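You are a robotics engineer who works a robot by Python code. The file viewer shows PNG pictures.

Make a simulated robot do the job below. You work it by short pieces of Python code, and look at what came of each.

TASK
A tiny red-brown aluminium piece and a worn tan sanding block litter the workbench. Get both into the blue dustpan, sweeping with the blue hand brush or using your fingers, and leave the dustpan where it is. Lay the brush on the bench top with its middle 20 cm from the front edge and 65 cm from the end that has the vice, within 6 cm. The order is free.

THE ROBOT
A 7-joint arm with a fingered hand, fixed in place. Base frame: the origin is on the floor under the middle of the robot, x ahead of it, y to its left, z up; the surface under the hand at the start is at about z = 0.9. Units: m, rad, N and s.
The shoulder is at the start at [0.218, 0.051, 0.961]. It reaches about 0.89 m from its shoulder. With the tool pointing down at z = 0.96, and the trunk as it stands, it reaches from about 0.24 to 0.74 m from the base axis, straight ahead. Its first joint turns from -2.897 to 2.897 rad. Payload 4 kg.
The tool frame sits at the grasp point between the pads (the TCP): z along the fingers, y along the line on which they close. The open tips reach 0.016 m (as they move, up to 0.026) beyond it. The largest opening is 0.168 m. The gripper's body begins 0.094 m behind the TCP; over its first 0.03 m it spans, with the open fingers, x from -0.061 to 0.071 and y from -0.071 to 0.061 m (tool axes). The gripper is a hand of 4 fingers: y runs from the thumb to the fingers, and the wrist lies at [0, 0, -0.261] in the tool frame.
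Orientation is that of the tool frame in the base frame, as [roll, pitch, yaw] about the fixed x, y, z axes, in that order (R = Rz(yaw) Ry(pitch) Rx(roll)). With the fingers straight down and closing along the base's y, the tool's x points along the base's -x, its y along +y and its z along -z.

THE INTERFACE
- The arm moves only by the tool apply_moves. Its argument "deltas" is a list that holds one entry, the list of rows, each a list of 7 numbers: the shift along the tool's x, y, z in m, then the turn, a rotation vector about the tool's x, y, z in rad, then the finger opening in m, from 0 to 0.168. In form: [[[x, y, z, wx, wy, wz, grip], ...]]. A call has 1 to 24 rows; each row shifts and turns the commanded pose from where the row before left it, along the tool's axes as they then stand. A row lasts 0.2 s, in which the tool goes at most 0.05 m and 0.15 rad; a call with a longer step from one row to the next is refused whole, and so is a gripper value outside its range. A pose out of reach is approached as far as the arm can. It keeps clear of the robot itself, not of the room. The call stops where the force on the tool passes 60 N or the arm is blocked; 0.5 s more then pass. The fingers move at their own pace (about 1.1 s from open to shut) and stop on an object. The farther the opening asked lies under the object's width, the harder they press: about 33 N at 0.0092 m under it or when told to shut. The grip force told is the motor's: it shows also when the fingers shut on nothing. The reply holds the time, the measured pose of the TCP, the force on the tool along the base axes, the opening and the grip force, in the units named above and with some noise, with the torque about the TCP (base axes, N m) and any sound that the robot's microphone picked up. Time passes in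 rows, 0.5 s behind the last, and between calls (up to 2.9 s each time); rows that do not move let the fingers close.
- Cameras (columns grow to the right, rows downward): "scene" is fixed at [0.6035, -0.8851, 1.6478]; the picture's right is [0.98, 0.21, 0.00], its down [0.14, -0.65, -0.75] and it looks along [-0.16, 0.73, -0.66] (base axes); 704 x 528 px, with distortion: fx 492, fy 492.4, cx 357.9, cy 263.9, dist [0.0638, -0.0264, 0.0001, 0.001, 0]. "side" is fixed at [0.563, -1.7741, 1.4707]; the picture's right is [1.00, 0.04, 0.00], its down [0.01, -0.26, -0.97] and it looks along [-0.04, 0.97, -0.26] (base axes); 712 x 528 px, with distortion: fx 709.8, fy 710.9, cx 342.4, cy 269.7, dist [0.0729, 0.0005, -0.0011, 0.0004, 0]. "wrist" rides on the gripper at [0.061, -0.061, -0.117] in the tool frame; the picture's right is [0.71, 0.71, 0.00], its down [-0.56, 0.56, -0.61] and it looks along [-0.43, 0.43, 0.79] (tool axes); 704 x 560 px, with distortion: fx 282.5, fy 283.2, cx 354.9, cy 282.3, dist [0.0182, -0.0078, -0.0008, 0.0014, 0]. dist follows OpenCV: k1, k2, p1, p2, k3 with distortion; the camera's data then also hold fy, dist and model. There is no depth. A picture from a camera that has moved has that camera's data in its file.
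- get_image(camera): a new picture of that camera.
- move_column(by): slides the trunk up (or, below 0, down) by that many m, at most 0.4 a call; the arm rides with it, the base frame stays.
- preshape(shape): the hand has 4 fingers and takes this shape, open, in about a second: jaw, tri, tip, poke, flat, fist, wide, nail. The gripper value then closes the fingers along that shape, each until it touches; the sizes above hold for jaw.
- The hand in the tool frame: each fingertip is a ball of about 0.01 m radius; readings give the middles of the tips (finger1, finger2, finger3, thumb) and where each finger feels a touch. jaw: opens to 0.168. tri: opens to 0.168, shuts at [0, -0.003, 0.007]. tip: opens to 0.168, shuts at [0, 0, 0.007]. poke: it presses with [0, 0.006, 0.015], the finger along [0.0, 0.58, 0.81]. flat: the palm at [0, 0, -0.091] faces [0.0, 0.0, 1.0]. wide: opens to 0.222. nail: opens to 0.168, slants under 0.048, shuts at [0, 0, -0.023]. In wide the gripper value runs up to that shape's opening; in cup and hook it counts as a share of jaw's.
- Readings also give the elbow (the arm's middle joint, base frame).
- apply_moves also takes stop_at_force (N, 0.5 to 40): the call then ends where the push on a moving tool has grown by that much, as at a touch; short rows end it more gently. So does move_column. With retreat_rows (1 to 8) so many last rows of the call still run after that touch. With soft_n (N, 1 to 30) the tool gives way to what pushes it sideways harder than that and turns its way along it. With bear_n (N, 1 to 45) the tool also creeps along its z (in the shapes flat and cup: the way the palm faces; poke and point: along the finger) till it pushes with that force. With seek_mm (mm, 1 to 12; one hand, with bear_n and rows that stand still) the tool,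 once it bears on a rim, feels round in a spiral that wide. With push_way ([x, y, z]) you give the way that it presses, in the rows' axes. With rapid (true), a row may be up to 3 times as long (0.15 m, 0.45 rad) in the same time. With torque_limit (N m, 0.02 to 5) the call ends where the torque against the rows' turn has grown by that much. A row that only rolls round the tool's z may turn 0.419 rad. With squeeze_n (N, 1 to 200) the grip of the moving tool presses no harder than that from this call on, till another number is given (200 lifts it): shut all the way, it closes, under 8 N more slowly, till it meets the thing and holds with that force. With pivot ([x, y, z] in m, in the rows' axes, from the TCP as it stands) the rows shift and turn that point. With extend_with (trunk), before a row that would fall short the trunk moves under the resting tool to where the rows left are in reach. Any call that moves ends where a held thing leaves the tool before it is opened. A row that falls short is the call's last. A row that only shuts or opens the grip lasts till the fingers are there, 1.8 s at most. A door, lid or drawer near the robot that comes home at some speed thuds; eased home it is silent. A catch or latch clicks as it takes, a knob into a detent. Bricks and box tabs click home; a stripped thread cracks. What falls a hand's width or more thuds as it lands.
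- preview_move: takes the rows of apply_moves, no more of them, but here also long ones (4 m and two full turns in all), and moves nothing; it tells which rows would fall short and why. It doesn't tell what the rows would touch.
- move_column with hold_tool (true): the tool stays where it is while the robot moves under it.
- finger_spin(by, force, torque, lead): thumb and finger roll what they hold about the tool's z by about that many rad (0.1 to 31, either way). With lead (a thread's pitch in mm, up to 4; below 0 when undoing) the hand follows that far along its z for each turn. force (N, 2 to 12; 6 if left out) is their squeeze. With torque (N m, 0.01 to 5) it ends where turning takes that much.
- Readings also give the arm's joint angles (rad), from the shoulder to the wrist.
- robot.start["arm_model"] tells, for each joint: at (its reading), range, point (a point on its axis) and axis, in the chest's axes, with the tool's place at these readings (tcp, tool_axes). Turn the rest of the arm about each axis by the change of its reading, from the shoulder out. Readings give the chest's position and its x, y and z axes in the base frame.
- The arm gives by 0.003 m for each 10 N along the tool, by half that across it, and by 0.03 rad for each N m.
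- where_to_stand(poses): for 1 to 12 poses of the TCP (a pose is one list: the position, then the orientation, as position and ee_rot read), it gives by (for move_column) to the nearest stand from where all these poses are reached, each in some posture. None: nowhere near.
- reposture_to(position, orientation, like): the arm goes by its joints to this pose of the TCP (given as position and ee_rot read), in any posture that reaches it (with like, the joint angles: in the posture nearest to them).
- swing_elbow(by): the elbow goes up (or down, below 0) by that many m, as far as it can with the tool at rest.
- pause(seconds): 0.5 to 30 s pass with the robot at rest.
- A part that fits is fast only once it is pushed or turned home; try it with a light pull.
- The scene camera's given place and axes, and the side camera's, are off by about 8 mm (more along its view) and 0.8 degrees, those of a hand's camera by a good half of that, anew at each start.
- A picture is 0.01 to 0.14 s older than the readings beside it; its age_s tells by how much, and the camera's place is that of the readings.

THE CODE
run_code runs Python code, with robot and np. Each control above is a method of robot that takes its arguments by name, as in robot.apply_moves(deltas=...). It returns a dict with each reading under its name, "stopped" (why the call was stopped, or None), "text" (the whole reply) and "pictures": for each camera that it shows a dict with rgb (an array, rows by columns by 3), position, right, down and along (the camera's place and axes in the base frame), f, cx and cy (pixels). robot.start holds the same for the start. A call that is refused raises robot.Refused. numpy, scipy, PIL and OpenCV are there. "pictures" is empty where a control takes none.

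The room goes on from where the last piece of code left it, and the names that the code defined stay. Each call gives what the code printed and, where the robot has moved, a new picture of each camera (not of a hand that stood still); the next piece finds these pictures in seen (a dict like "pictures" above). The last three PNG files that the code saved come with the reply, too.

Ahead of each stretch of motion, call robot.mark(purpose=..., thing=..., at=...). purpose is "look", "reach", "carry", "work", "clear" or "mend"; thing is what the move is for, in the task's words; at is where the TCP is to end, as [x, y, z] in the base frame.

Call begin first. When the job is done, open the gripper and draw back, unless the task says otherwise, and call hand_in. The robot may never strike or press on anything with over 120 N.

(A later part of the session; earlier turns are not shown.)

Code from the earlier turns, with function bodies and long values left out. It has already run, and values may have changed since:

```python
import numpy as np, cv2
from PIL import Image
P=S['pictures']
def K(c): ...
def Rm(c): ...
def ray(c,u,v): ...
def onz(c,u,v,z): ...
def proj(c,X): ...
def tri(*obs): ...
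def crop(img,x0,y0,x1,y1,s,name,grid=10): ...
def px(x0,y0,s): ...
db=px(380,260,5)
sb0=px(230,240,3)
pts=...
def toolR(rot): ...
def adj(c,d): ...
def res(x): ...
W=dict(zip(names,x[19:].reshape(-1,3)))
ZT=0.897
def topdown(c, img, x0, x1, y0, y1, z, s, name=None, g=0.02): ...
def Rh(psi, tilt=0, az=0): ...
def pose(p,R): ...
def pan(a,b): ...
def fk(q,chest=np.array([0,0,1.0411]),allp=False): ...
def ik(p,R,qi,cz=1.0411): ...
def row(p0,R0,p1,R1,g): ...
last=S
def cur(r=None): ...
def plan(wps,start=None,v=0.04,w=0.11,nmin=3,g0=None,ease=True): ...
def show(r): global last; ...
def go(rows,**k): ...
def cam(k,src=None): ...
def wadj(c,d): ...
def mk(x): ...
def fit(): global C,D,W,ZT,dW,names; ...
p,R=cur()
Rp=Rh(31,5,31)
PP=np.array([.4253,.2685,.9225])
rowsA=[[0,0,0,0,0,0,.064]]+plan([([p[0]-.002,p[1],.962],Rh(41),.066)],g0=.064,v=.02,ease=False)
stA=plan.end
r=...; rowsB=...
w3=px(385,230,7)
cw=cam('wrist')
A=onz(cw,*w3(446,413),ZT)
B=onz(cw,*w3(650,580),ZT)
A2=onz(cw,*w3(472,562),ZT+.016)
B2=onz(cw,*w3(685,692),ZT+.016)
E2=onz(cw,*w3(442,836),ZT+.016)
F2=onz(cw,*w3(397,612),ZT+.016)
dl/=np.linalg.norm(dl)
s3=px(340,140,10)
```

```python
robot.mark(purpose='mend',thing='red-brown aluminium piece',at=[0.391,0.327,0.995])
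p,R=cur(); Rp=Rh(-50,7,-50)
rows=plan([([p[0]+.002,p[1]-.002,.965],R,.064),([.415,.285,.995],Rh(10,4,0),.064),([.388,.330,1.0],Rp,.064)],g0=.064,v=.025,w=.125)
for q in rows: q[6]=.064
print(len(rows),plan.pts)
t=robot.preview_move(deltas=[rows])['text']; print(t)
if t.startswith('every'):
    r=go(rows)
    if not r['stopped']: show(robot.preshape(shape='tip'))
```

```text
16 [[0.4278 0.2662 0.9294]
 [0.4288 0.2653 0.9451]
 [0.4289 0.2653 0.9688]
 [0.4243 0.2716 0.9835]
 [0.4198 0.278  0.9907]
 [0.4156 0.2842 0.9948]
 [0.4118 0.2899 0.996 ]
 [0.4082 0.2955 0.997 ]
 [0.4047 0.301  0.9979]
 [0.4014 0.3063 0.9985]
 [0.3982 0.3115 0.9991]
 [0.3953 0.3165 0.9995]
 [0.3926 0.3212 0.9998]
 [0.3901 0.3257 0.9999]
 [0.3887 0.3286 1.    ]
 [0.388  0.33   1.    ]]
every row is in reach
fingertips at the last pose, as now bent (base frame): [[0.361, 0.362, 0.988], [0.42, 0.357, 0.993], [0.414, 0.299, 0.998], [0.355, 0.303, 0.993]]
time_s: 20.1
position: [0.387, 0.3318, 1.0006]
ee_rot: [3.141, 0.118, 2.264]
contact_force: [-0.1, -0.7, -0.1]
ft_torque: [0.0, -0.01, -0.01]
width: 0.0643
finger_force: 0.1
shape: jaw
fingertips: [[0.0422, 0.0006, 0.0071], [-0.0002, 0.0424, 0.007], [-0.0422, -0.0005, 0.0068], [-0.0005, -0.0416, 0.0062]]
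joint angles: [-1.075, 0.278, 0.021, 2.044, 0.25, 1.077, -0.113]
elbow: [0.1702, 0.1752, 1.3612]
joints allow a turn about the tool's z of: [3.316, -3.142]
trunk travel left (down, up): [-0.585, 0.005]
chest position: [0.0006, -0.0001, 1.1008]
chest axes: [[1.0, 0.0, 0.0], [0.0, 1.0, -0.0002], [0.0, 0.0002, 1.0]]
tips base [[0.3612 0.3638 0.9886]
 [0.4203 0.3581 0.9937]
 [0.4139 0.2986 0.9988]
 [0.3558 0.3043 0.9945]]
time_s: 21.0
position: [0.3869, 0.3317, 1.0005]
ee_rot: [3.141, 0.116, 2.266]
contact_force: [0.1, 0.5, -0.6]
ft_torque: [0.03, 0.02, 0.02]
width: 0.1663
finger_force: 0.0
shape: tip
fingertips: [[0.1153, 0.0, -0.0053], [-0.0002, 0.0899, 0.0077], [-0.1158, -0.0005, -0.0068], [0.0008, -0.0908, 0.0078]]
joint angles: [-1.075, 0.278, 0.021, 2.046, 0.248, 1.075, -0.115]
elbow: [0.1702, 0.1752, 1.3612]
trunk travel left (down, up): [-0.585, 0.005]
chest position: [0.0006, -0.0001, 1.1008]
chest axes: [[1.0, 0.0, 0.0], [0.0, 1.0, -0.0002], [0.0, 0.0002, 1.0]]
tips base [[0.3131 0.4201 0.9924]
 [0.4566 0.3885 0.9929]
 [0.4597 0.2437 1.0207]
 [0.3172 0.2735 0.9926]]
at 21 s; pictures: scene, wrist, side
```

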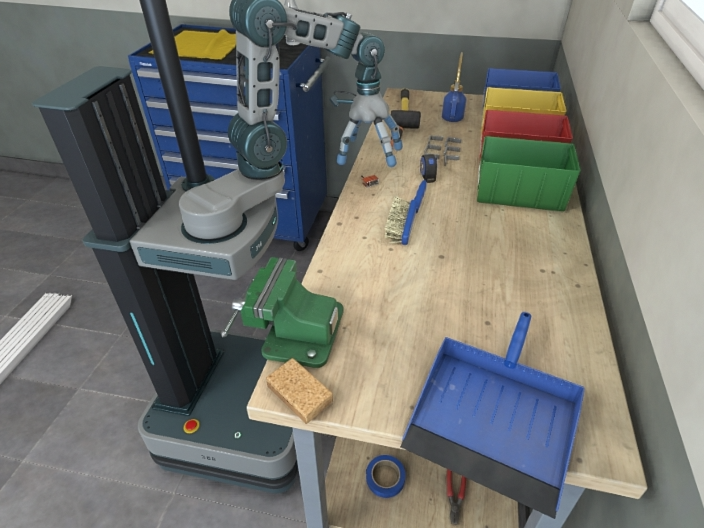

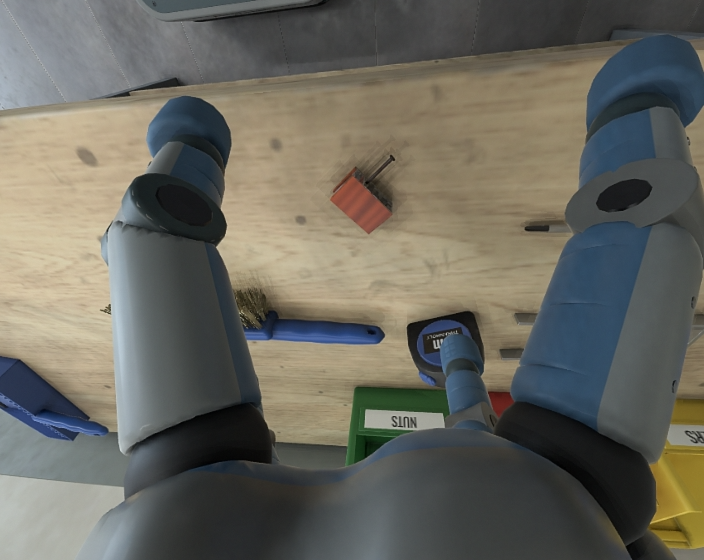

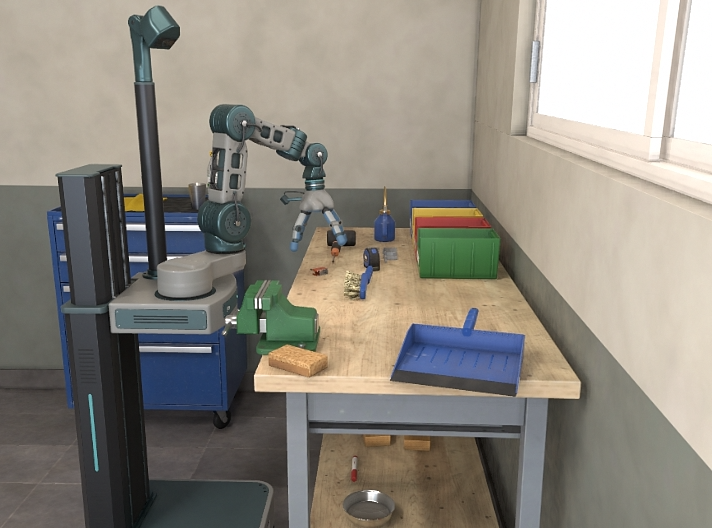

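```python
cw=cam('wrist'); V4=dict(seen)
crop(seen['wrist']['rgb'],315,145,410,245,10,'a.png',10)
topdown(cw,seen['wrist']['rgb'],.33,.45,.27,.39,ZT+.016,7000,'b.png',g=.01)
print(onz(cw,300.5,220,ZT),onz(cw,276,145,ZT),W['H'],onz(cw,87,157,ZT),W['A'],W['B'])
print(robot.get_image(camera='side').keys())
```

```text
[0.4098 0.2665 0.8996] [0.3503 0.2621 0.8996] [0.3494 0.2637 0.8996] [0.3498 0.1125 0.8996] [0.3491 0.1127 0.8996] [0.3864 0.149  0.8996]
dict_keys(['stopped', 'text', 'taken', 'pictures'])
at 21 s; pictures: a.png, b.png
```

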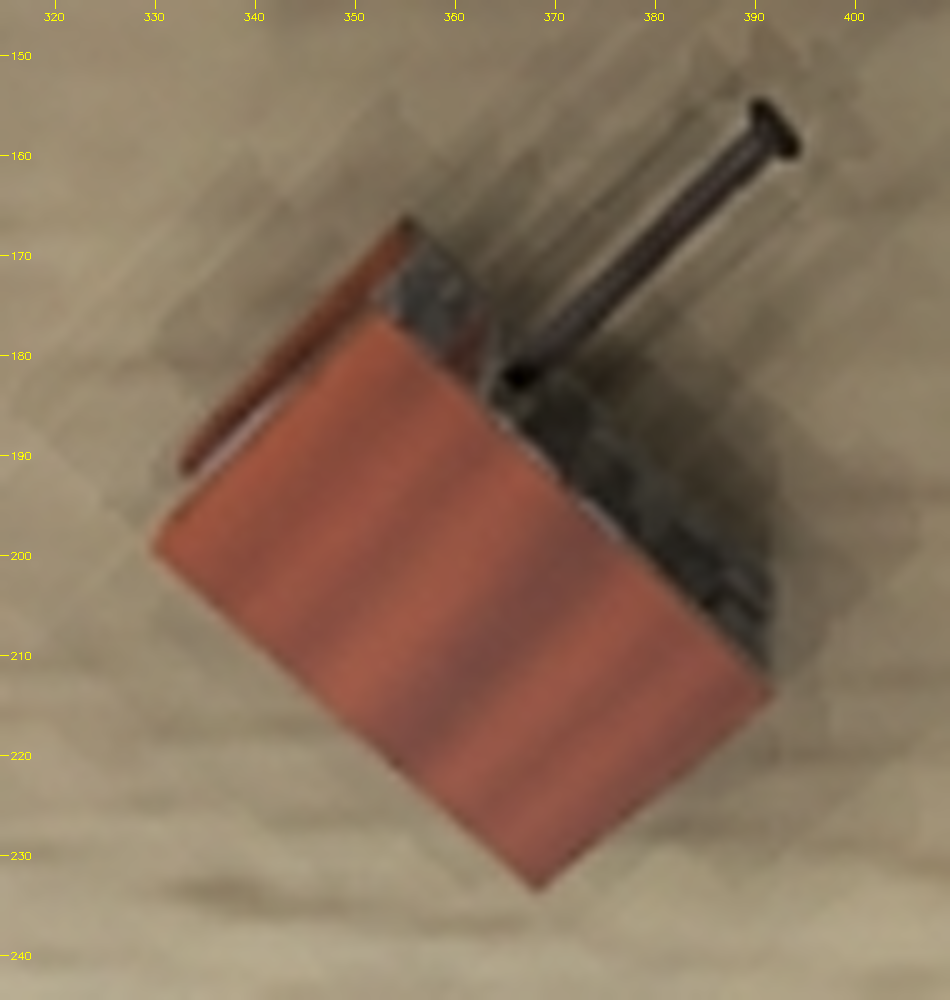

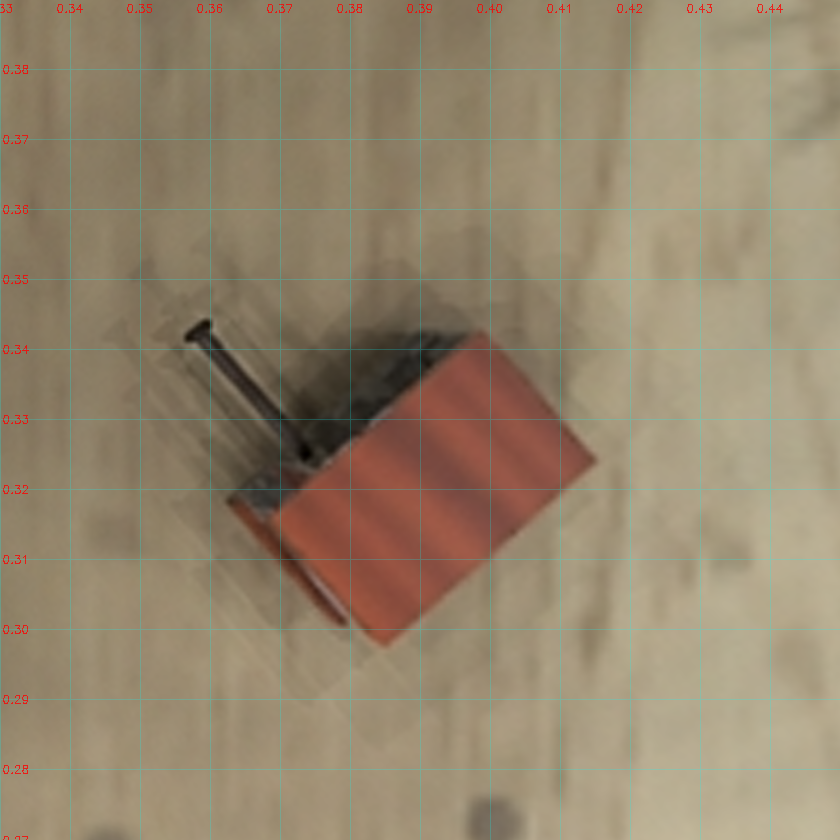

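```python
PP=np.array([.3915,.322,.9178]); Rp=Rh(-49,5,-49)
robot.mark(purpose='reach',thing='red-brown aluminium piece',at=list(map(float,PP)))
def fixg(rows,g):
    for q in rows: q[6]=g
    return rows
r=go(fixg(plan([(PP+[0,0,.028],Rp,.064)],v=.018),.064))
e=cur()[0]-(PP+[0,0,.028]); print('err',e)
if not r['stopped'] and np.linalg.norm(e)<.005:
    r=go(fixg(plan([(PP,Rp,.064)],v=.005,ease=False),.064),stop_at_force=3)
```

```text
time_s: 22.8
position: [0.3924, 0.3207, 0.9463]
ee_rot: [-3.141, 0.092, 2.287]
contact_force: [-1.5, 0.3, -0.1]
ft_torque: [-0.01, 0.02, 0.02]
width: 0.0703
finger_force: 2.6
shape: tip
fingertips: [[0.1242, 0.0003, -0.0127], [0.0002, 0.0473, 0.0073], [-0.1236, -0.0002, -0.0122], [0.0002, -0.0446, 0.0069]]
joint angles: [-1.038, 0.302, 0.091, 2.166, 0.145, 0.88, -0.093]
elbow: [0.1864, 0.1849, 1.3585]
joints allow a turn about the tool's z of: [3.316, -3.142]
trunk travel left (down, up): [-0.585, 0.005]
chest position: [0.0006, -0.0001, 1.1008]
chest axes: [[1.0, 0.0, 0.0], [0.0, 1.0, -0.0002], [0.0, 0.0002, 1.0]]
tips base [[0.3107 0.4151 0.9475]
 [0.4284 0.3514 0.939 ]
 [0.4723 0.2286 0.9698]
 [0.359  0.2911 0.9394]]
err [ 0.0009 -0.0013  0.0005]
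time_s: 24.9
position: [0.3907, 0.3221, 0.9181]
ee_rot: [3.141, 0.093, 2.29]
contact_force: [-1.0, 0.1, 1.1]
ft_torque: [-0.02, -0.04, -0.02]
width: 0.0644
finger_force: 0.0
shape: tip
fingertips: [[0.1242, 0.0003, -0.0127], [0.0, 0.0425, 0.0063], [-0.124, 0.0005, -0.0133], [0.0003, -0.041, 0.0073]]
touch: [-, [0.0053, 0.0437, 0.0166], -, [0.0064, -0.0436, 0.0174]]
joint angles: [-1.037, 0.298, 0.155, 2.201, 0.129, 0.782, -0.072]
elbow: [0.2023, 0.1943, 1.3557]
joints allow a turn about the tool's z of: [3.316, -3.142]
trunk travel left (down, up): [-0.585, 0.005]
chest position: [0.0006, -0.0001, 1.1008]
chest axes: [[1.0, 0.0, 0.0], [0.0, 1.0, -0.0001], [0.0, 0.0001, 1.0]]
stopped in row 6: the force on the tool changed by as much as was asked; the commanded pose now lies on the row's line, as far along as the tool got
tips base [[0.3087 0.4162 0.9192]
 [0.4231 0.3497 0.9119]
 [0.4716 0.2305 0.9429]
 [0.3601 0.2948 0.9108]]
at 25 s; pictures: scene, wrist, side
```

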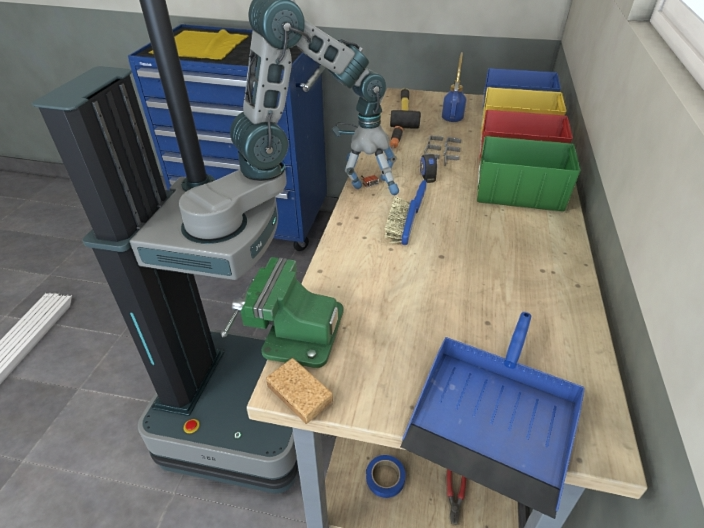

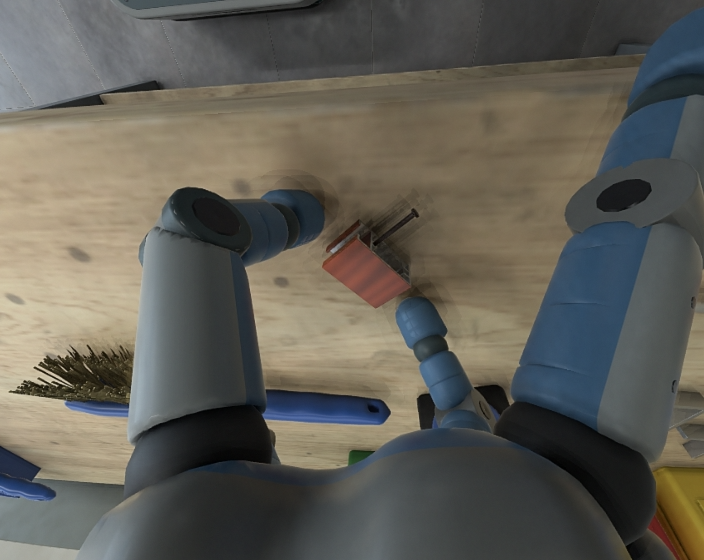

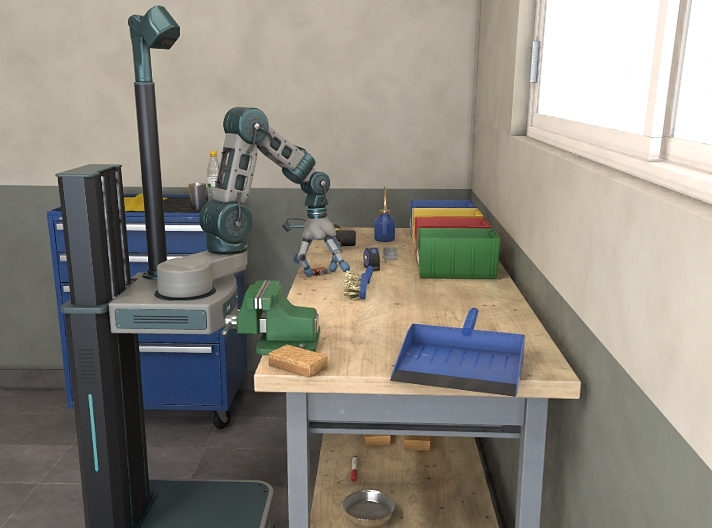

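```python
r=go([[0,0,-0.0006,0,0,0,0.0],[0,0,0,0,0,0,0],[0,0,0,0,0,0,0]],squeeze_n=10)
```

```text
time_s: 26.1
position: [0.3898, 0.3219, 0.9172]
ee_rot: [-3.141, 0.093, 2.288]
contact_force: [-0.8, 0.2, 0.1]
mean force: [-0.14, -0.15, 0.21]
ft_torque: [0.01, 0.01, -0.02]
width: 0.0381
finger_force: 0.0
shape: tip
fingertips: [[0.1242, 0.0003, -0.0127], [-0.0005, 0.0291, 0.0067], [-0.124, 0.0005, -0.0133], [0.0001, -0.0277, 0.0079]]
touch: [-, [0.0008, 0.0195, 0.0068], -, [-0.0003, -0.0207, 0.0031]]
joint angles: [-1.038, 0.3, 0.15, 2.204, 0.131, 0.784, -0.072]
elbow: [0.2005, 0.1934, 1.3505]
joints allow a turn about the tool's z of: [3.316, -3.142]
trunk travel left (down, up): [-0.585, 0.005]
chest position: [0.0006, -0.0001, 1.1008]
chest axes: [[1.0, 0.0, 0.0], [0.0, 1.0, -0.0002], [0.0, 0.0002, 1.0]]
tips base [[0.308  0.4162 0.9183]
 [0.4125 0.3402 0.9106]
 [0.4705 0.2301 0.942 ]
 [0.3693 0.3032 0.9093]]
at 26 s; pictures: scene, wrist, side
```

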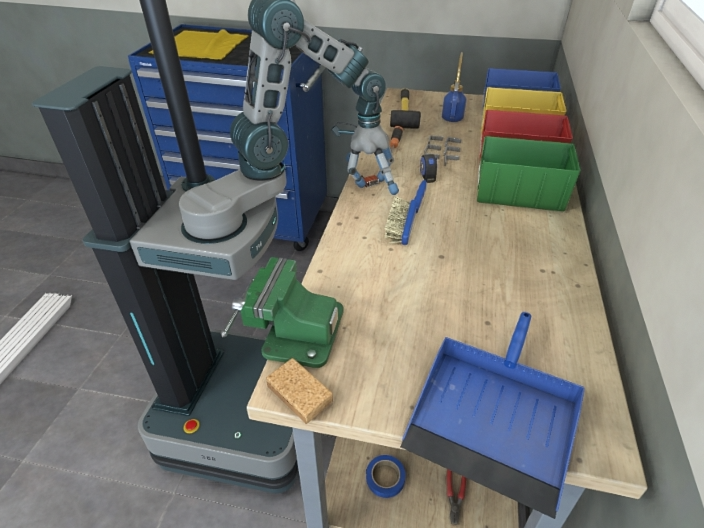

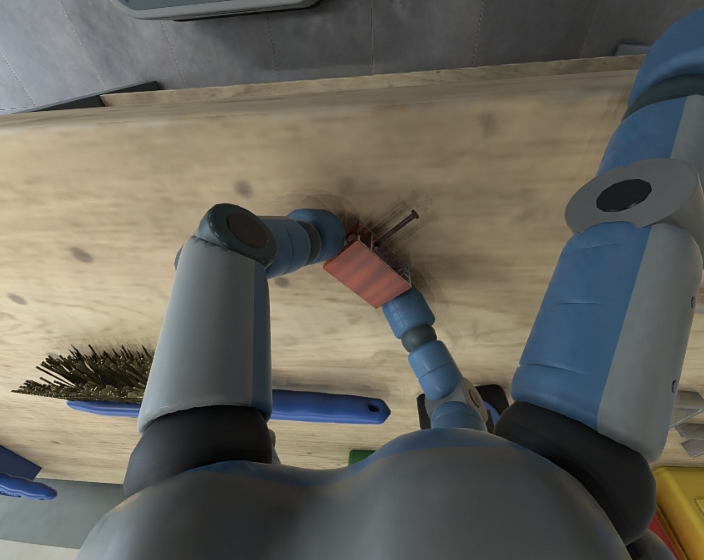

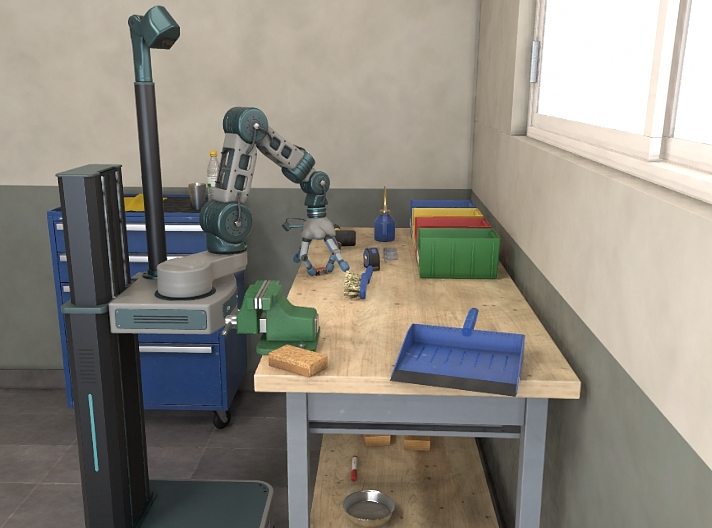

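```python
cs,cd=cam('scene',P),cam('side',P)
pc3=tri((cs,*sb0(643,342)),(cd,*db(166,412)))[0]; pr3=tri((cs,*sb0(1032,486)),(cd,*db(702,468)))[0]; pl3=tri((cs,*sb0(546,552)),(cd,*db(80,549)))[0]
print(pc3,pr3,pl3)
pc=pc3[:2]; pu=(pr3-pc3)[:2]; pu/=np.linalg.norm(pu); pv=np.array([pu[1],-pu[0]])
tp=pan(.053,.070); print(tp,pu)
robot.mark(purpose='carry',thing='red-brown aluminium piece',at=[float(tp[0]),float(tp[1]),0.922])
p,R=cur(); Rq=Rh(-40,5,-40)
rows=fixg(plan([(p+[0.001,-.002,.035],R,0),([.41,.27,1.0],R,0),([.535,0.0,1.02],Rh(-45,5,-45),0),([tp[0]-.015,tp[1]+.03,1.005],Rq,0),([tp[0],tp[1],.985],Rq,0)],g0=0,v=.040),0.0)
print(len(rows),plan.pts)
t=robot.preview_move(deltas=[rows])['text']; print(t)
if t.startswith('every') and len(rows)<=24: r=go(rows)
```

```text
[ 0.6465 -0.2598  0.9031] [ 0.8729 -0.3177  0.9045] [ 0.6042 -0.422   0.9046]
[ 0.6805 -0.3408] [ 0.9688 -0.2477]
22 [[ 0.3899  0.3216  0.9303]
 [ 0.3912  0.3191  0.9563]
 [ 0.3998  0.2961  0.9863]
 [ 0.4129  0.2629  1.0013]
 [ 0.4284  0.2272  1.0069]
 [ 0.4448  0.1918  1.0111]
 [ 0.4615  0.1564  1.0143]
 [ 0.4785  0.121   1.0167]
 [ 0.4954  0.0856  1.0184]
 [ 0.5122  0.0501  1.0194]
 [ 0.5286  0.0144  1.02  ]
 [ 0.5444 -0.0216  1.02  ]
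 [ 0.5597 -0.0577  1.0196]
 [ 0.5746 -0.0941  1.019 ]
 [ 0.5893 -0.1305  1.018 ]
 [ 0.604  -0.1669  1.0166]
 [ 0.6188 -0.2032  1.0147]
 [ 0.6339 -0.2394  1.0122]
 [ 0.6494 -0.2754  1.009 ]
 [ 0.6656 -0.3109  1.005 ]
 [ 0.6757 -0.3314  0.9928]
 [ 0.6805 -0.3408  0.985 ]]
every row is in reach
fingertips at the last pose, as now bent (base frame): [[0.585, -0.262, 0.984], [0.699, -0.32, 0.974], [0.774, -0.421, 1.004], [0.662, -0.364, 0.974]]
time_s: 30.9
position: [0.6802, -0.3409, 0.9801]
ee_rot: [3.14, 0.079, 2.441]
contact_force: [-1.0, -0.2, -0.5]
ft_torque: [0.02, 0.0, 0.0]
width: 0.0348
finger_force: 10.1
shape: tip
fingertips: [[0.0968, -0.0005, 0.0053], [-0.0003, 0.0247, 0.0055], [-0.1, -0.0008, 0.0039], [0.0002, -0.0231, 0.0062]]
touch: [-, [0.0001, 0.0188, 0.0047], -, [0.0006, -0.0216, 0.0041]]
joint angles: [0.37, 0.157, 0.953, 0.682, 0.084, 1.426, -1.48]
elbow: [0.4195, -0.1799, 1.2235]
joints allow a turn about the tool's z of: [4.887, -1.571]
trunk travel left (down, up): [-0.585, 0.005]
chest position: [0.0007, -0.0004, 1.1008]
chest axes: [[1.0, 0.0, -0.0001], [0.0, 1.0, 0.0001], [0.0001, -0.0001, 1.0]]
tips base [[ 0.6064 -0.2793  0.9672]
 [ 0.6967 -0.3225  0.9747]
 [ 0.7561 -0.406   0.9841]
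 [ 0.6655 -0.3587  0.9739]]
at 31 s; pictures: scene, wrist, side
```

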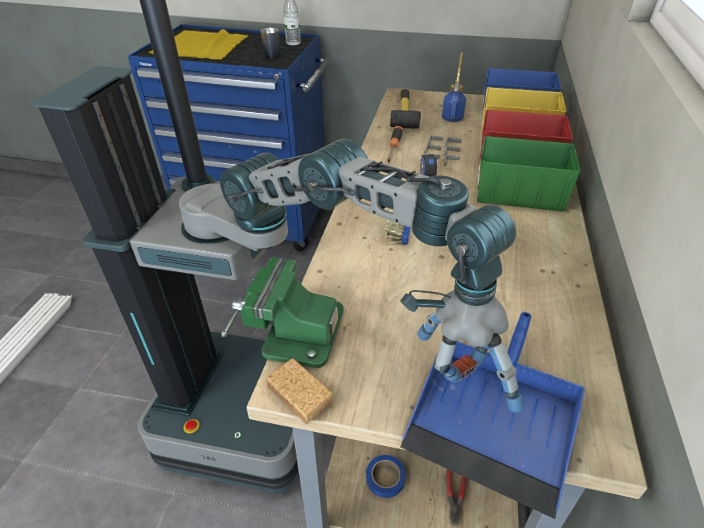

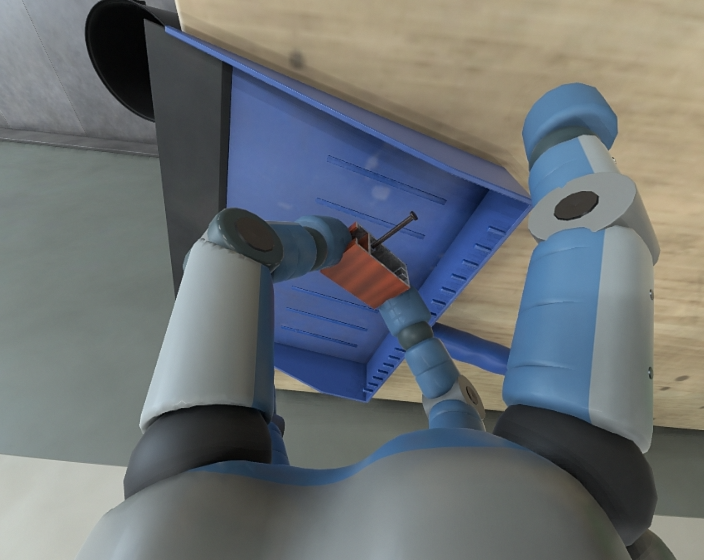

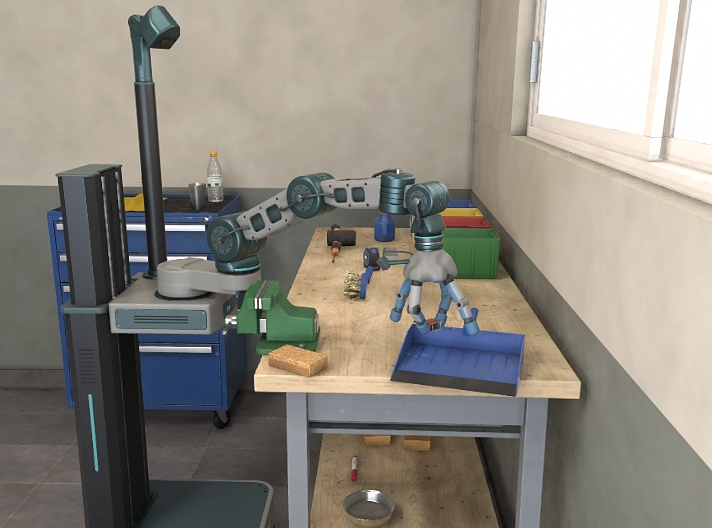

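```python
cw=cam('wrist'); V5=dict(seen)
crop(seen['wrist']['rgb'],150,10,560,420,2,'a.png',20)
print('top corner',tri((cw,532,200),(cs,*sb0(648,292)),(cd,*db(164,319))), onz(cw,532,200,.9456),W['panBL'])
print('floor corner',onz(cw,488,190,.9035),pc3)
print('lip back',onz(cw,232,66,.9045),pl3)
def ab(X): d=np.array(X)[:2]-pc; return np.array([d@pu,d@pv])
print(ab(W['panBL']),ab(W['panFL']),ab(W['panBR']),ab(W['panFR']))
# height of the left wall's top edge: cut wrist rays with the wall's plane
for uv in [(505,170),(440,140),(380,114),(300,80),(230,52)]:
    o,d=ray(cw,*uv); t=(-0.003-(o[:2]-pc)@pu)/(d[:2]@pu); X=o+t*d; print(uv,ab(X),X[2])
p,R=cur(); print([ab(p+R@np.array(t)) for t in last['fingertips']])
crop(seen['side']['rgb'],370,260,500,370,8,'b.png',10)
```

```text
top corner (array([ 0.6449, -0.2634,  0.9501]), [0.0024, 0.0031, 0.0018]) [ 0.6479 -0.2628  0.9456] [ 0.6446 -0.2553  0.9456]
floor corner [ 0.6612 -0.2677  0.9035] [ 0.6465 -0.2598  0.9031]
lip back [ 0.6102 -0.4262  0.9045] [ 0.6042 -0.422   0.9046]
[-0.0029 -0.0039] [-0.0017  0.2116] [ 0.2388 -0.0051] [0.2382 0.2099]
(505, 170) [-0.003   0.0167] 0.9298485000103972
(440, 140) [-0.003   0.0548] 0.9222861693672889
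(380, 114) [-0.003   0.0895] 0.920379289025749
(300, 80) [-0.003   0.1321] 0.92048797755015
(230, 52) [-0.003   0.1642] 0.9246942581152979
[array([-0.034 ,  0.0288]), array([0.0641, 0.0483]), array([0.1424, 0.1145]), array([0.0429, 0.0911])]
at 31 s; pictures: a.png, b.png
```

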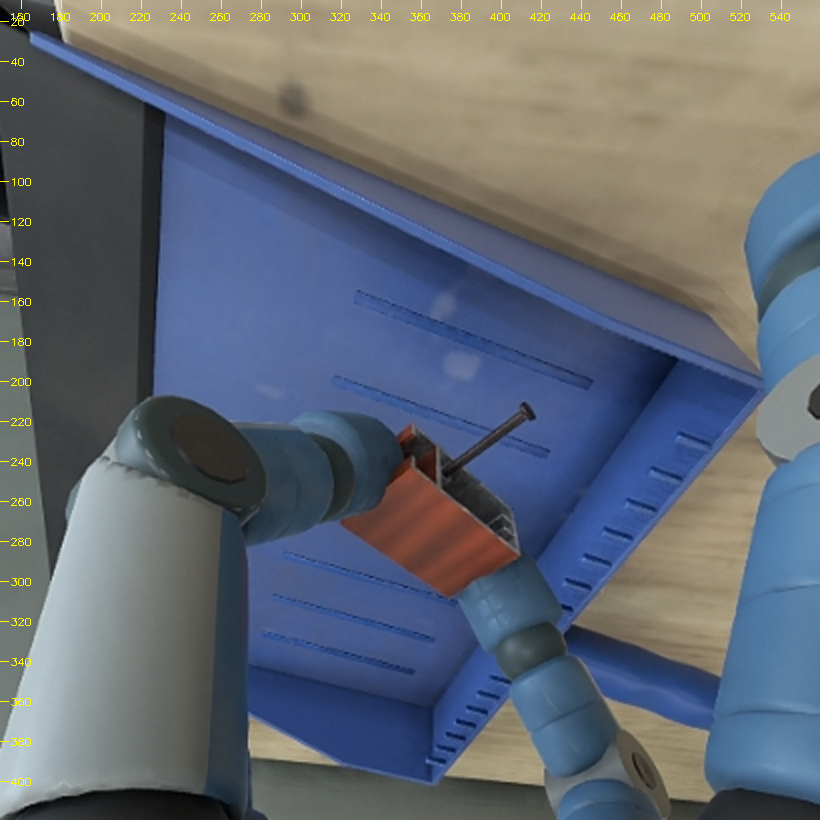

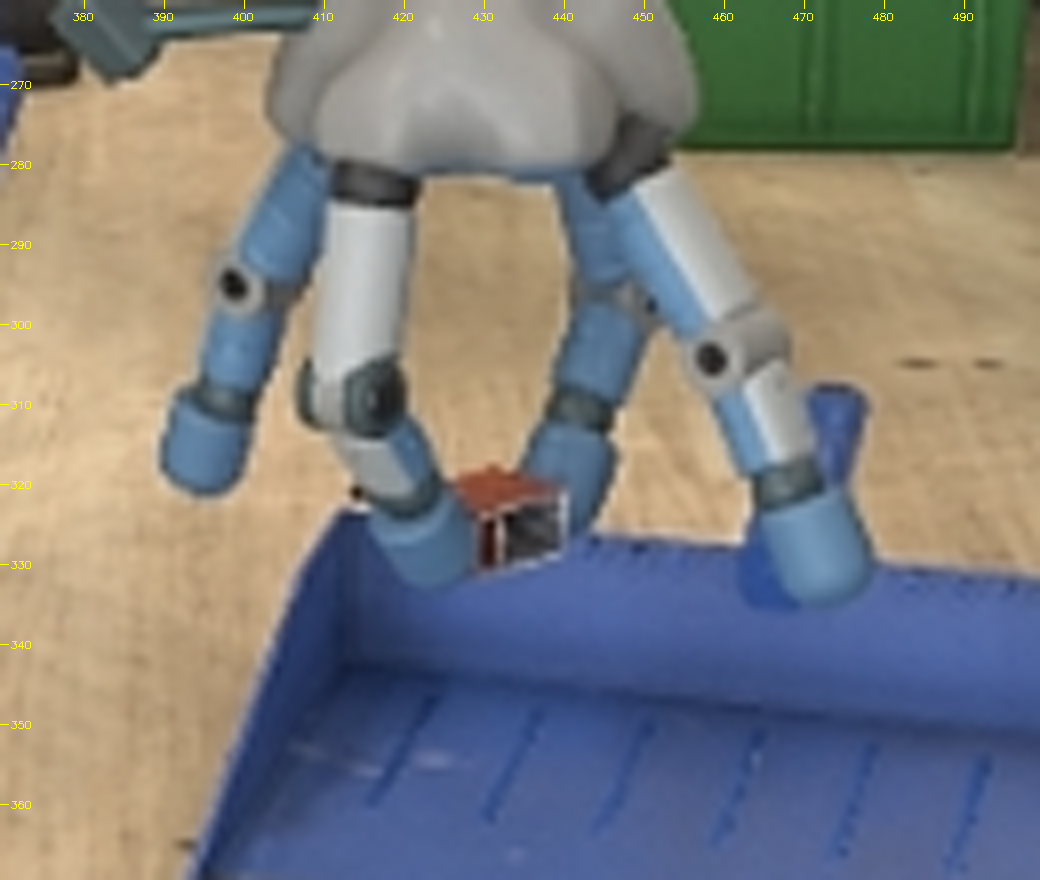

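```python
w5=px(150,10,2)
for q in [(762,388),(570,625),(437,783)]: print('back top',ab(onz(cw,*w5(*q),.9456)))
for q in [(678,358),(522,552),(432,708)]: print('back floor',ab(onz(cw,*w5(*q),.9035)))
for q in [(708,316),(500,222),(300,135)]: print('outer foot',ab(onz(cw,*w5(*q),.900)))
for q in [(762,388),(590,328)]: print('side top',ab(onz(cw,*w5(*q),.9456)))
print('knot',onz(cw,*w5(293,99),ZT),onz(cs,*sb0(546,502),ZT))
T=[p+R@np.array(t) for t in last['fingertips']]
d5=px(370,260,8)
print(proj(cd,T),d5(205,455),d5(822,562),d5(435,550))
print(proj(cs,T)); crop(seen['scene']['rgb'],400,300,540,430,7,'a.png',10)
```

```text
back top [0.0039 0.0019]
back top [0.1051 0.0001]
back top [0.243  0.0006]
back floor [0.0152 0.0043]
back floor [0.111  0.0126]
back floor [0.2396 0.0058]
outer foot [0.0014 0.0023]
outer foot [-0.0004  0.0757]
outer foot [-0.0007  0.136 ]
side top [0.0039 0.0019]
side top [0.0056 0.0516]
knot [ 0.6045 -0.393   0.8996] [ 0.6008 -0.3869  0.8996]
[[395.709  317.3451]
 [438.7294 321.2452]
 [472.168  330.9626]
 [425.118  327.0681]] (395.125, 316.375) (472.25, 329.75) (423.875, 328.25)
[[424.7145 335.3783]
 [475.3714 360.0342]
 [514.2496 405.3494]
 [455.6214 374.1374]]
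at 31 s; pictures: a.png
```

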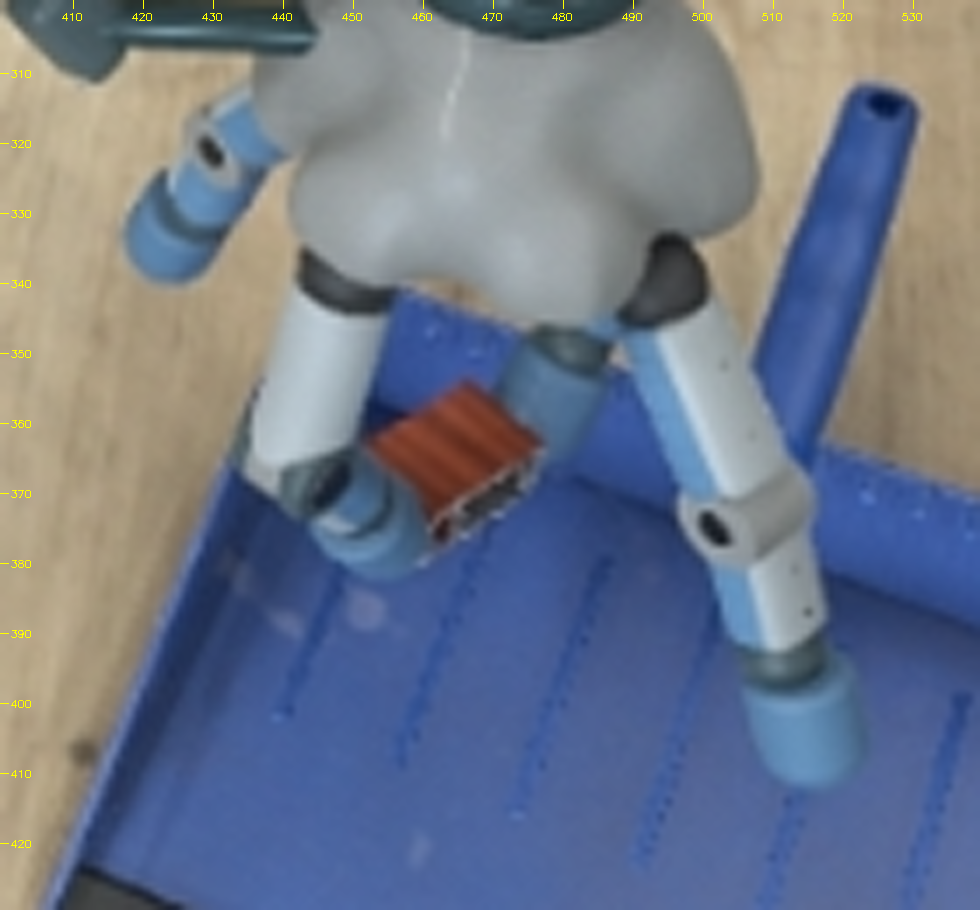

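```python
tp=pan(.055,.073); Rq=Rh(-40,2.5,-40)
robot.mark(purpose='carry',thing='red-brown aluminium piece',at=[float(tp[0]),float(tp[1]),0.921])
rows=fixg(plan([([tp[0],tp[1],.934],Rq,0)],g0=0,v=.016),0.0)
t=robot.preview_move(deltas=[rows])['text']; print(t)
if t.startswith('every'):
    r=go(rows)
    e=cur()[0]-[tp[0],tp[1],.934]; print('err',e)
    if not r['stopped'] and np.linalg.norm(e[:2])<.005:
        r=go(fixg(plan([([tp[0],tp[1],.9205],Rq,0)],g0=0,v=.0035,ease=False),0.0),stop_at_force=2.5)
```

```text
every row is in reach
fingertips at the last pose, as now bent (base frame): [[0.607, -0.283, 0.926], [0.698, -0.326, 0.929], [0.758, -0.41, 0.936], [0.666, -0.364, 0.929]]
time_s: 32.3
position: [0.682, -0.3455, 0.9345]
ee_rot: [3.137, 0.048, 2.439]
contact_force: [-0.7, -0.5, -0.5]
ft_torque: [-0.01, 0.02, 0.03]
width: 0.0348
finger_force: 10.7
shape: tip
fingertips: [[0.0968, -0.0005, 0.0053], [-0.0003, 0.0247, 0.0055], [-0.1, -0.0008, 0.0039], [0.0002, -0.0231, 0.0062]]
touch: [-, [-0.0001, 0.0191, 0.0048], -, [0.0002, -0.0213, 0.0037]]
joint angles: [0.386, 0.152, 1.051, 0.663, 0.026, 1.381, -1.431]
elbow: [0.4257, -0.1881, 1.2013]
joints allow a turn about the tool's z of: [4.887, -1.571]
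trunk travel left (down, up): [-0.585, 0.005]
chest position: [0.0008, -0.0003, 1.1008]
chest axes: [[1.0, 0.0, -0.0001], [0.0, 1.0, 0.0], [0.0001, 0.0, 1.0]]
tips base [[ 0.6081 -0.2835  0.9246]
 [ 0.6984 -0.327   0.9291]
 [ 0.7579 -0.4108  0.9354]
 [ 0.6672 -0.3632  0.9282]]
err [ 0.0003 -0.0013  0.0005]
time_s: 33.8
position: [0.6815, -0.3432, 0.9211]
ee_rot: [-3.138, 0.044, 2.448]
contact_force: [1.0, 0.0, 0.8]
ft_torque: [0.0, -0.05, 0.01]
width: 0.0348
finger_force: 10.7
shape: tip
fingertips: [[0.0968, -0.0005, 0.0053], [-0.0003, 0.0247, 0.0055], [-0.1, -0.0008, 0.0039], [0.0002, -0.0231, 0.0062]]
touch: [-, [-0.0001, 0.0185, 0.0048], -, [-0.0007, -0.0222, 0.0035]]
joint angles: [0.379, 0.154, 1.061, 0.689, 0.045, 1.347, -1.454]
elbow: [0.4249, -0.1853, 1.1988]
joints allow a turn about the tool's z of: [4.887, -1.571]
trunk travel left (down, up): [-0.585, 0.005]
chest position: [0.0005, -0.0002, 1.1008]
chest axes: [[1.0, 0.0, 0.0001], [0.0, 1.0, -0.0001], [-0.0001, 0.0001, 1.0]]
tips base [[ 0.607  -0.2819  0.9115]
 [ 0.6977 -0.3246  0.9155]
 [ 0.7579 -0.4078  0.9216]
 [ 0.6668 -0.361   0.915 ]]
at 34 s; pictures: scene, wrist, side
```

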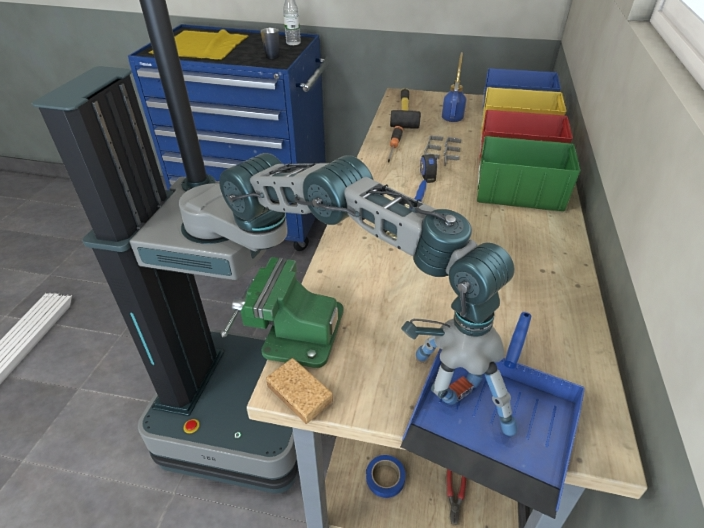

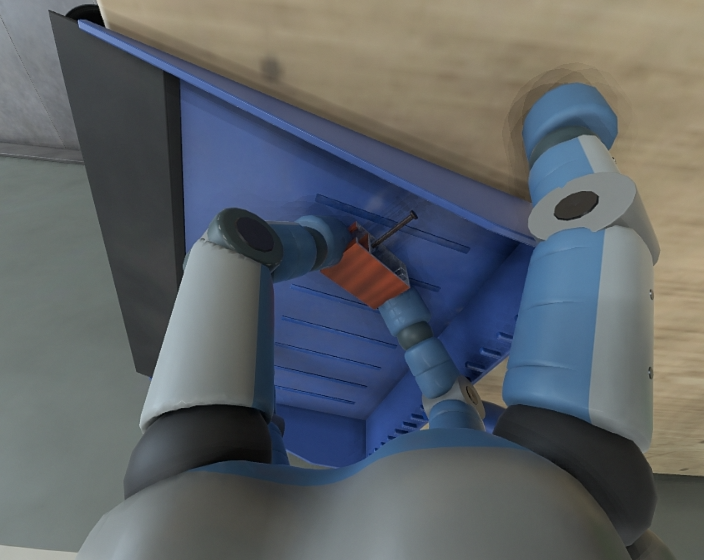

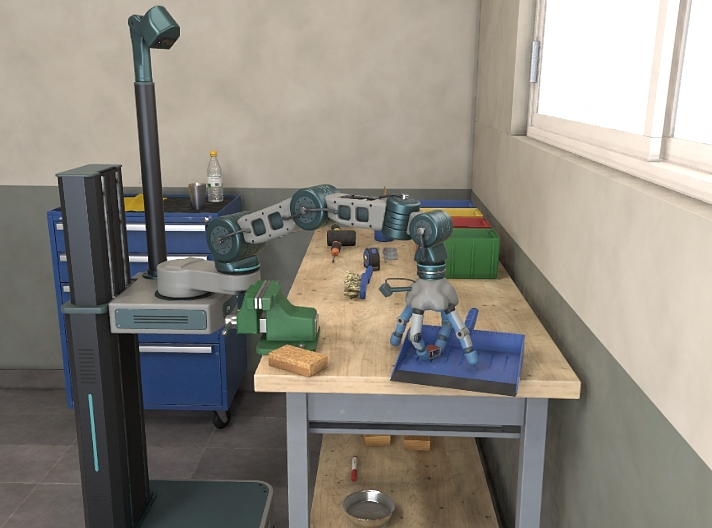

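```python
p,R=cur()
robot.mark(purpose='clear',thing='red-brown aluminium piece',at=[float(p[0]),float(p[1]),0.975])
rowsA=fixg([[0,0,0,0,0,0,0]]+plan([([p[0]-.001,p[1],.978],Rh(-40,4.5,-35),0)],g0=0,v=.016,ease=False),.054)
r=go(rowsA)
print('vice handle',tri((cs,130+374/4,150+738/4),(cd,100+498/4,210+488/4)))
if not r['stopped'] and 'touch' not in r['text']:
    robot.mark(purpose='reach',thing='tan sanding block',at=[0.409,-0.406,0.9225])
    Rk=Rh(-27,3,-27)
    rows=fixg(plan([([.655,-.362,1.003],Rh(-37,4.5,-33),0),([.55,-.415,1.012],Rh(-30,3,-28),0),([.432,-.424,.99],Rk,0)],g0=0,v=.034),.086)
    print(len(rows),plan.pts)
    t=robot.preview_move(deltas=[rows])['text']; print(t)
    if t.startswith('every'): r=go(rows)
```

```text
time_s: 36.3
position: [0.6807, -0.3433, 0.9768]
ee_rot: [3.136, 0.077, 2.444]
contact_force: [0.2, 0.6, 0.1]
ft_torque: [-0.04, -0.01, -0.02]
width: 0.053
finger_force: 0.0
shape: tip
fingertips: [[0.1242, 0.0004, -0.0121], [-0.0005, 0.036, 0.0067], [-0.124, -0.0003, -0.0124], [0.0001, -0.0367, 0.0069]]
joint angles: [0.387, 0.141, 0.972, 0.66, 0.059, 1.433, -1.461]
elbow: [0.4169, -0.1822, 1.2207]
joints allow a turn about the tool's z of: [4.887, -1.571]
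trunk travel left (down, up): [-0.585, 0.005]
chest position: [0.0007, -0.0001, 1.1008]
chest axes: [[1.0, 0.0, -0.0001], [0.0, 1.0, -0.0003], [0.0001, 0.0003, 1.0]]
tips base [[ 0.5853 -0.2629  0.9793]
 [ 0.7046 -0.3163  0.9704]
 [ 0.7745 -0.4224  0.9987]
 [ 0.6575 -0.3717  0.9697]]
vice handle (array([ 0.2384, -0.3395,  0.9483]), [0.0003, 0.0003])
11 [[ 0.6752 -0.3477  0.9846]
 [ 0.663  -0.3567  0.9988]
 [ 0.6378 -0.3732  1.0061]
 [ 0.6115 -0.3899  1.0093]
 [ 0.5839 -0.4045  1.0112]
 [ 0.5543 -0.4143  1.012 ]
 [ 0.5233 -0.4184  1.0105]
 [ 0.4925 -0.4214  1.0057]
 [ 0.4621 -0.4233  0.9986]
 [ 0.442  -0.4239  0.993 ]
 [ 0.432  -0.424   0.99  ]]
every row is in reach
fingertips at the last pose, as now bent (base frame): [[0.321, -0.368, 0.999], [0.449, -0.392, 0.985], [0.542, -0.48, 1.01], [0.415, -0.457, 0.985]]
time_s: 39.0
position: [0.4321, -0.4253, 0.9911]
ee_rot: [3.134, 0.047, 2.665]
contact_force: [-0.2, 0.0, -0.3]
ft_torque: [-0.01, -0.05, 0.0]
width: 0.0859
finger_force: 0.0
shape: tip
fingertips: [[0.1242, 0.0004, -0.0121], [-0.0006, 0.0521, 0.0069], [-0.1238, 0.0004, -0.0132], [-0.0003, -0.0525, 0.0067]]
joint angles: [0.428, 0.621, 0.38, 1.588, -0.077, 1.134, -2.075]
elbow: [0.275, -0.1824, 1.3318]
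joints allow a turn about the tool's z of: [5.061, -0.873]
trunk travel left (down, up): [-0.585, 0.005]
chest position: [0.001, 0.0006, 1.0997]
chest axes: [[1.0, 0.0, -0.0001], [0.0, 1.0, 0.0002], [0.0001, -0.0002, 1.0]]
tips base [[ 0.3215 -0.3679  0.9974]
 [ 0.4568 -0.3794  0.9846]
 [ 0.5416 -0.4815  1.0101]
 [ 0.4086 -0.4722  0.984 ]]
at 39 s; pictures: scene, wrist, side
```

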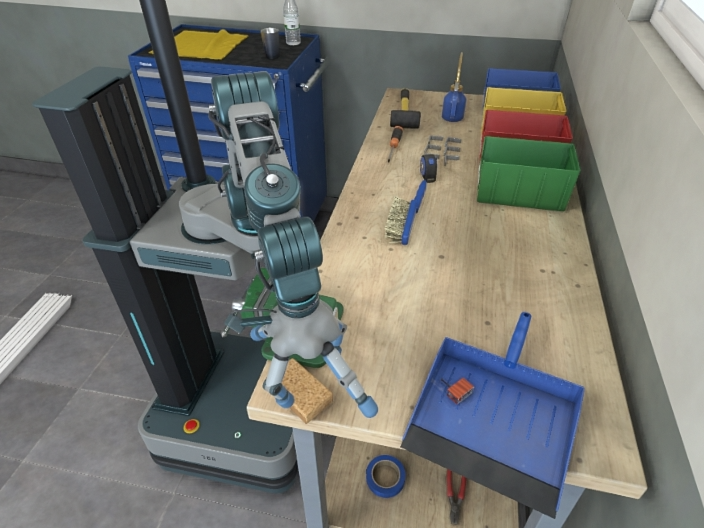

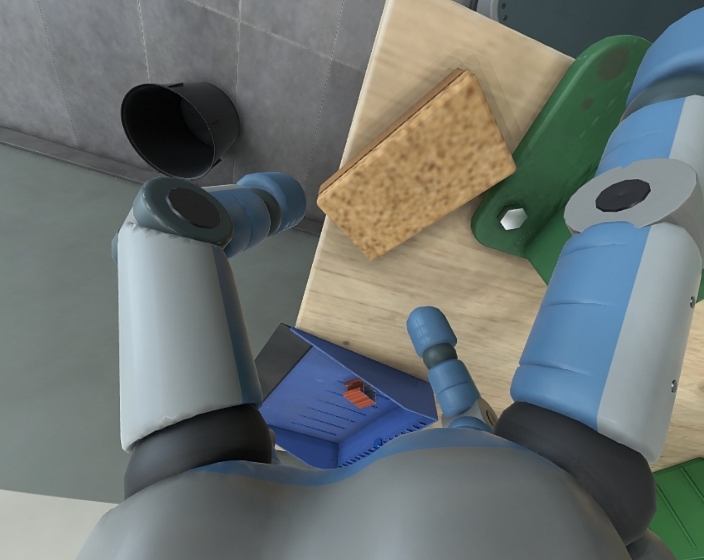

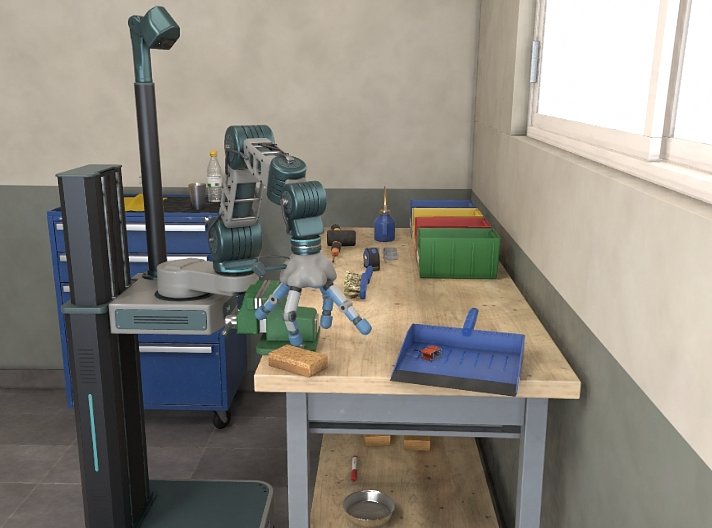

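```python
cw=cam('wrist'); V6=dict(seen)
a=topdown(cw,seen['wrist']['rgb'],.27,.50,-.49,-.27,.9265,3800,g=.02)
b=topdown(cw,seen['wrist']['rgb'],.27,.50,-.49,-.27,.914,3800,g=.02)
Image.fromarray(np.hstack([a,b])).save('a.png')
cor=[onz(cw,*q,.9265) for q in [(516,169),(372,261),(318,203),(470,70)]]; print(cor,np.mean(cor,0))
print([W[k] for k in('blk1','blk2','blk3','blk4')])
print([tri((cw,*q),(cs,*pts[k][1]['scene']),(cd,*pts[k][1]['side'])) for q,k in zip([(516,169),(372,261),(318,203),(470,70)],('blk1','blk2','blk3','blk4'))])
topdown(cam('scene'),seen['scene']['rgb'],.56,.92,-.56,-.2,.9195,2600,'b.png',g=.02)
```

```text
[array([ 0.3763, -0.3515,  0.9265]), array([ 0.4676, -0.4092,  0.9265]), array([ 0.435 , -0.4593,  0.9265]), array([ 0.3437, -0.4038,  0.9265])] [ 0.4056 -0.4059  0.9265]
[array([ 0.3732, -0.3486,  0.927 ]), array([ 0.4631, -0.4059,  0.9258]), array([ 0.4301, -0.4521,  0.9235]), array([ 0.3407, -0.3992,  0.9263])]
[(array([ 0.3747, -0.3521,  0.9292]), [0.0015, 0.0018, 0.0011]), (array([ 0.4643, -0.4096,  0.9289]), [0.0014, 0.0015, 0.0018]), (array([ 0.4321, -0.4581,  0.9286]), [0.0021, 0.0028, 0.0026]), (array([ 0.3424, -0.4033,  0.9289]), [0.0018, 0.0021, 0.0014])]
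at 39 s; pictures: a.png, b.png
```

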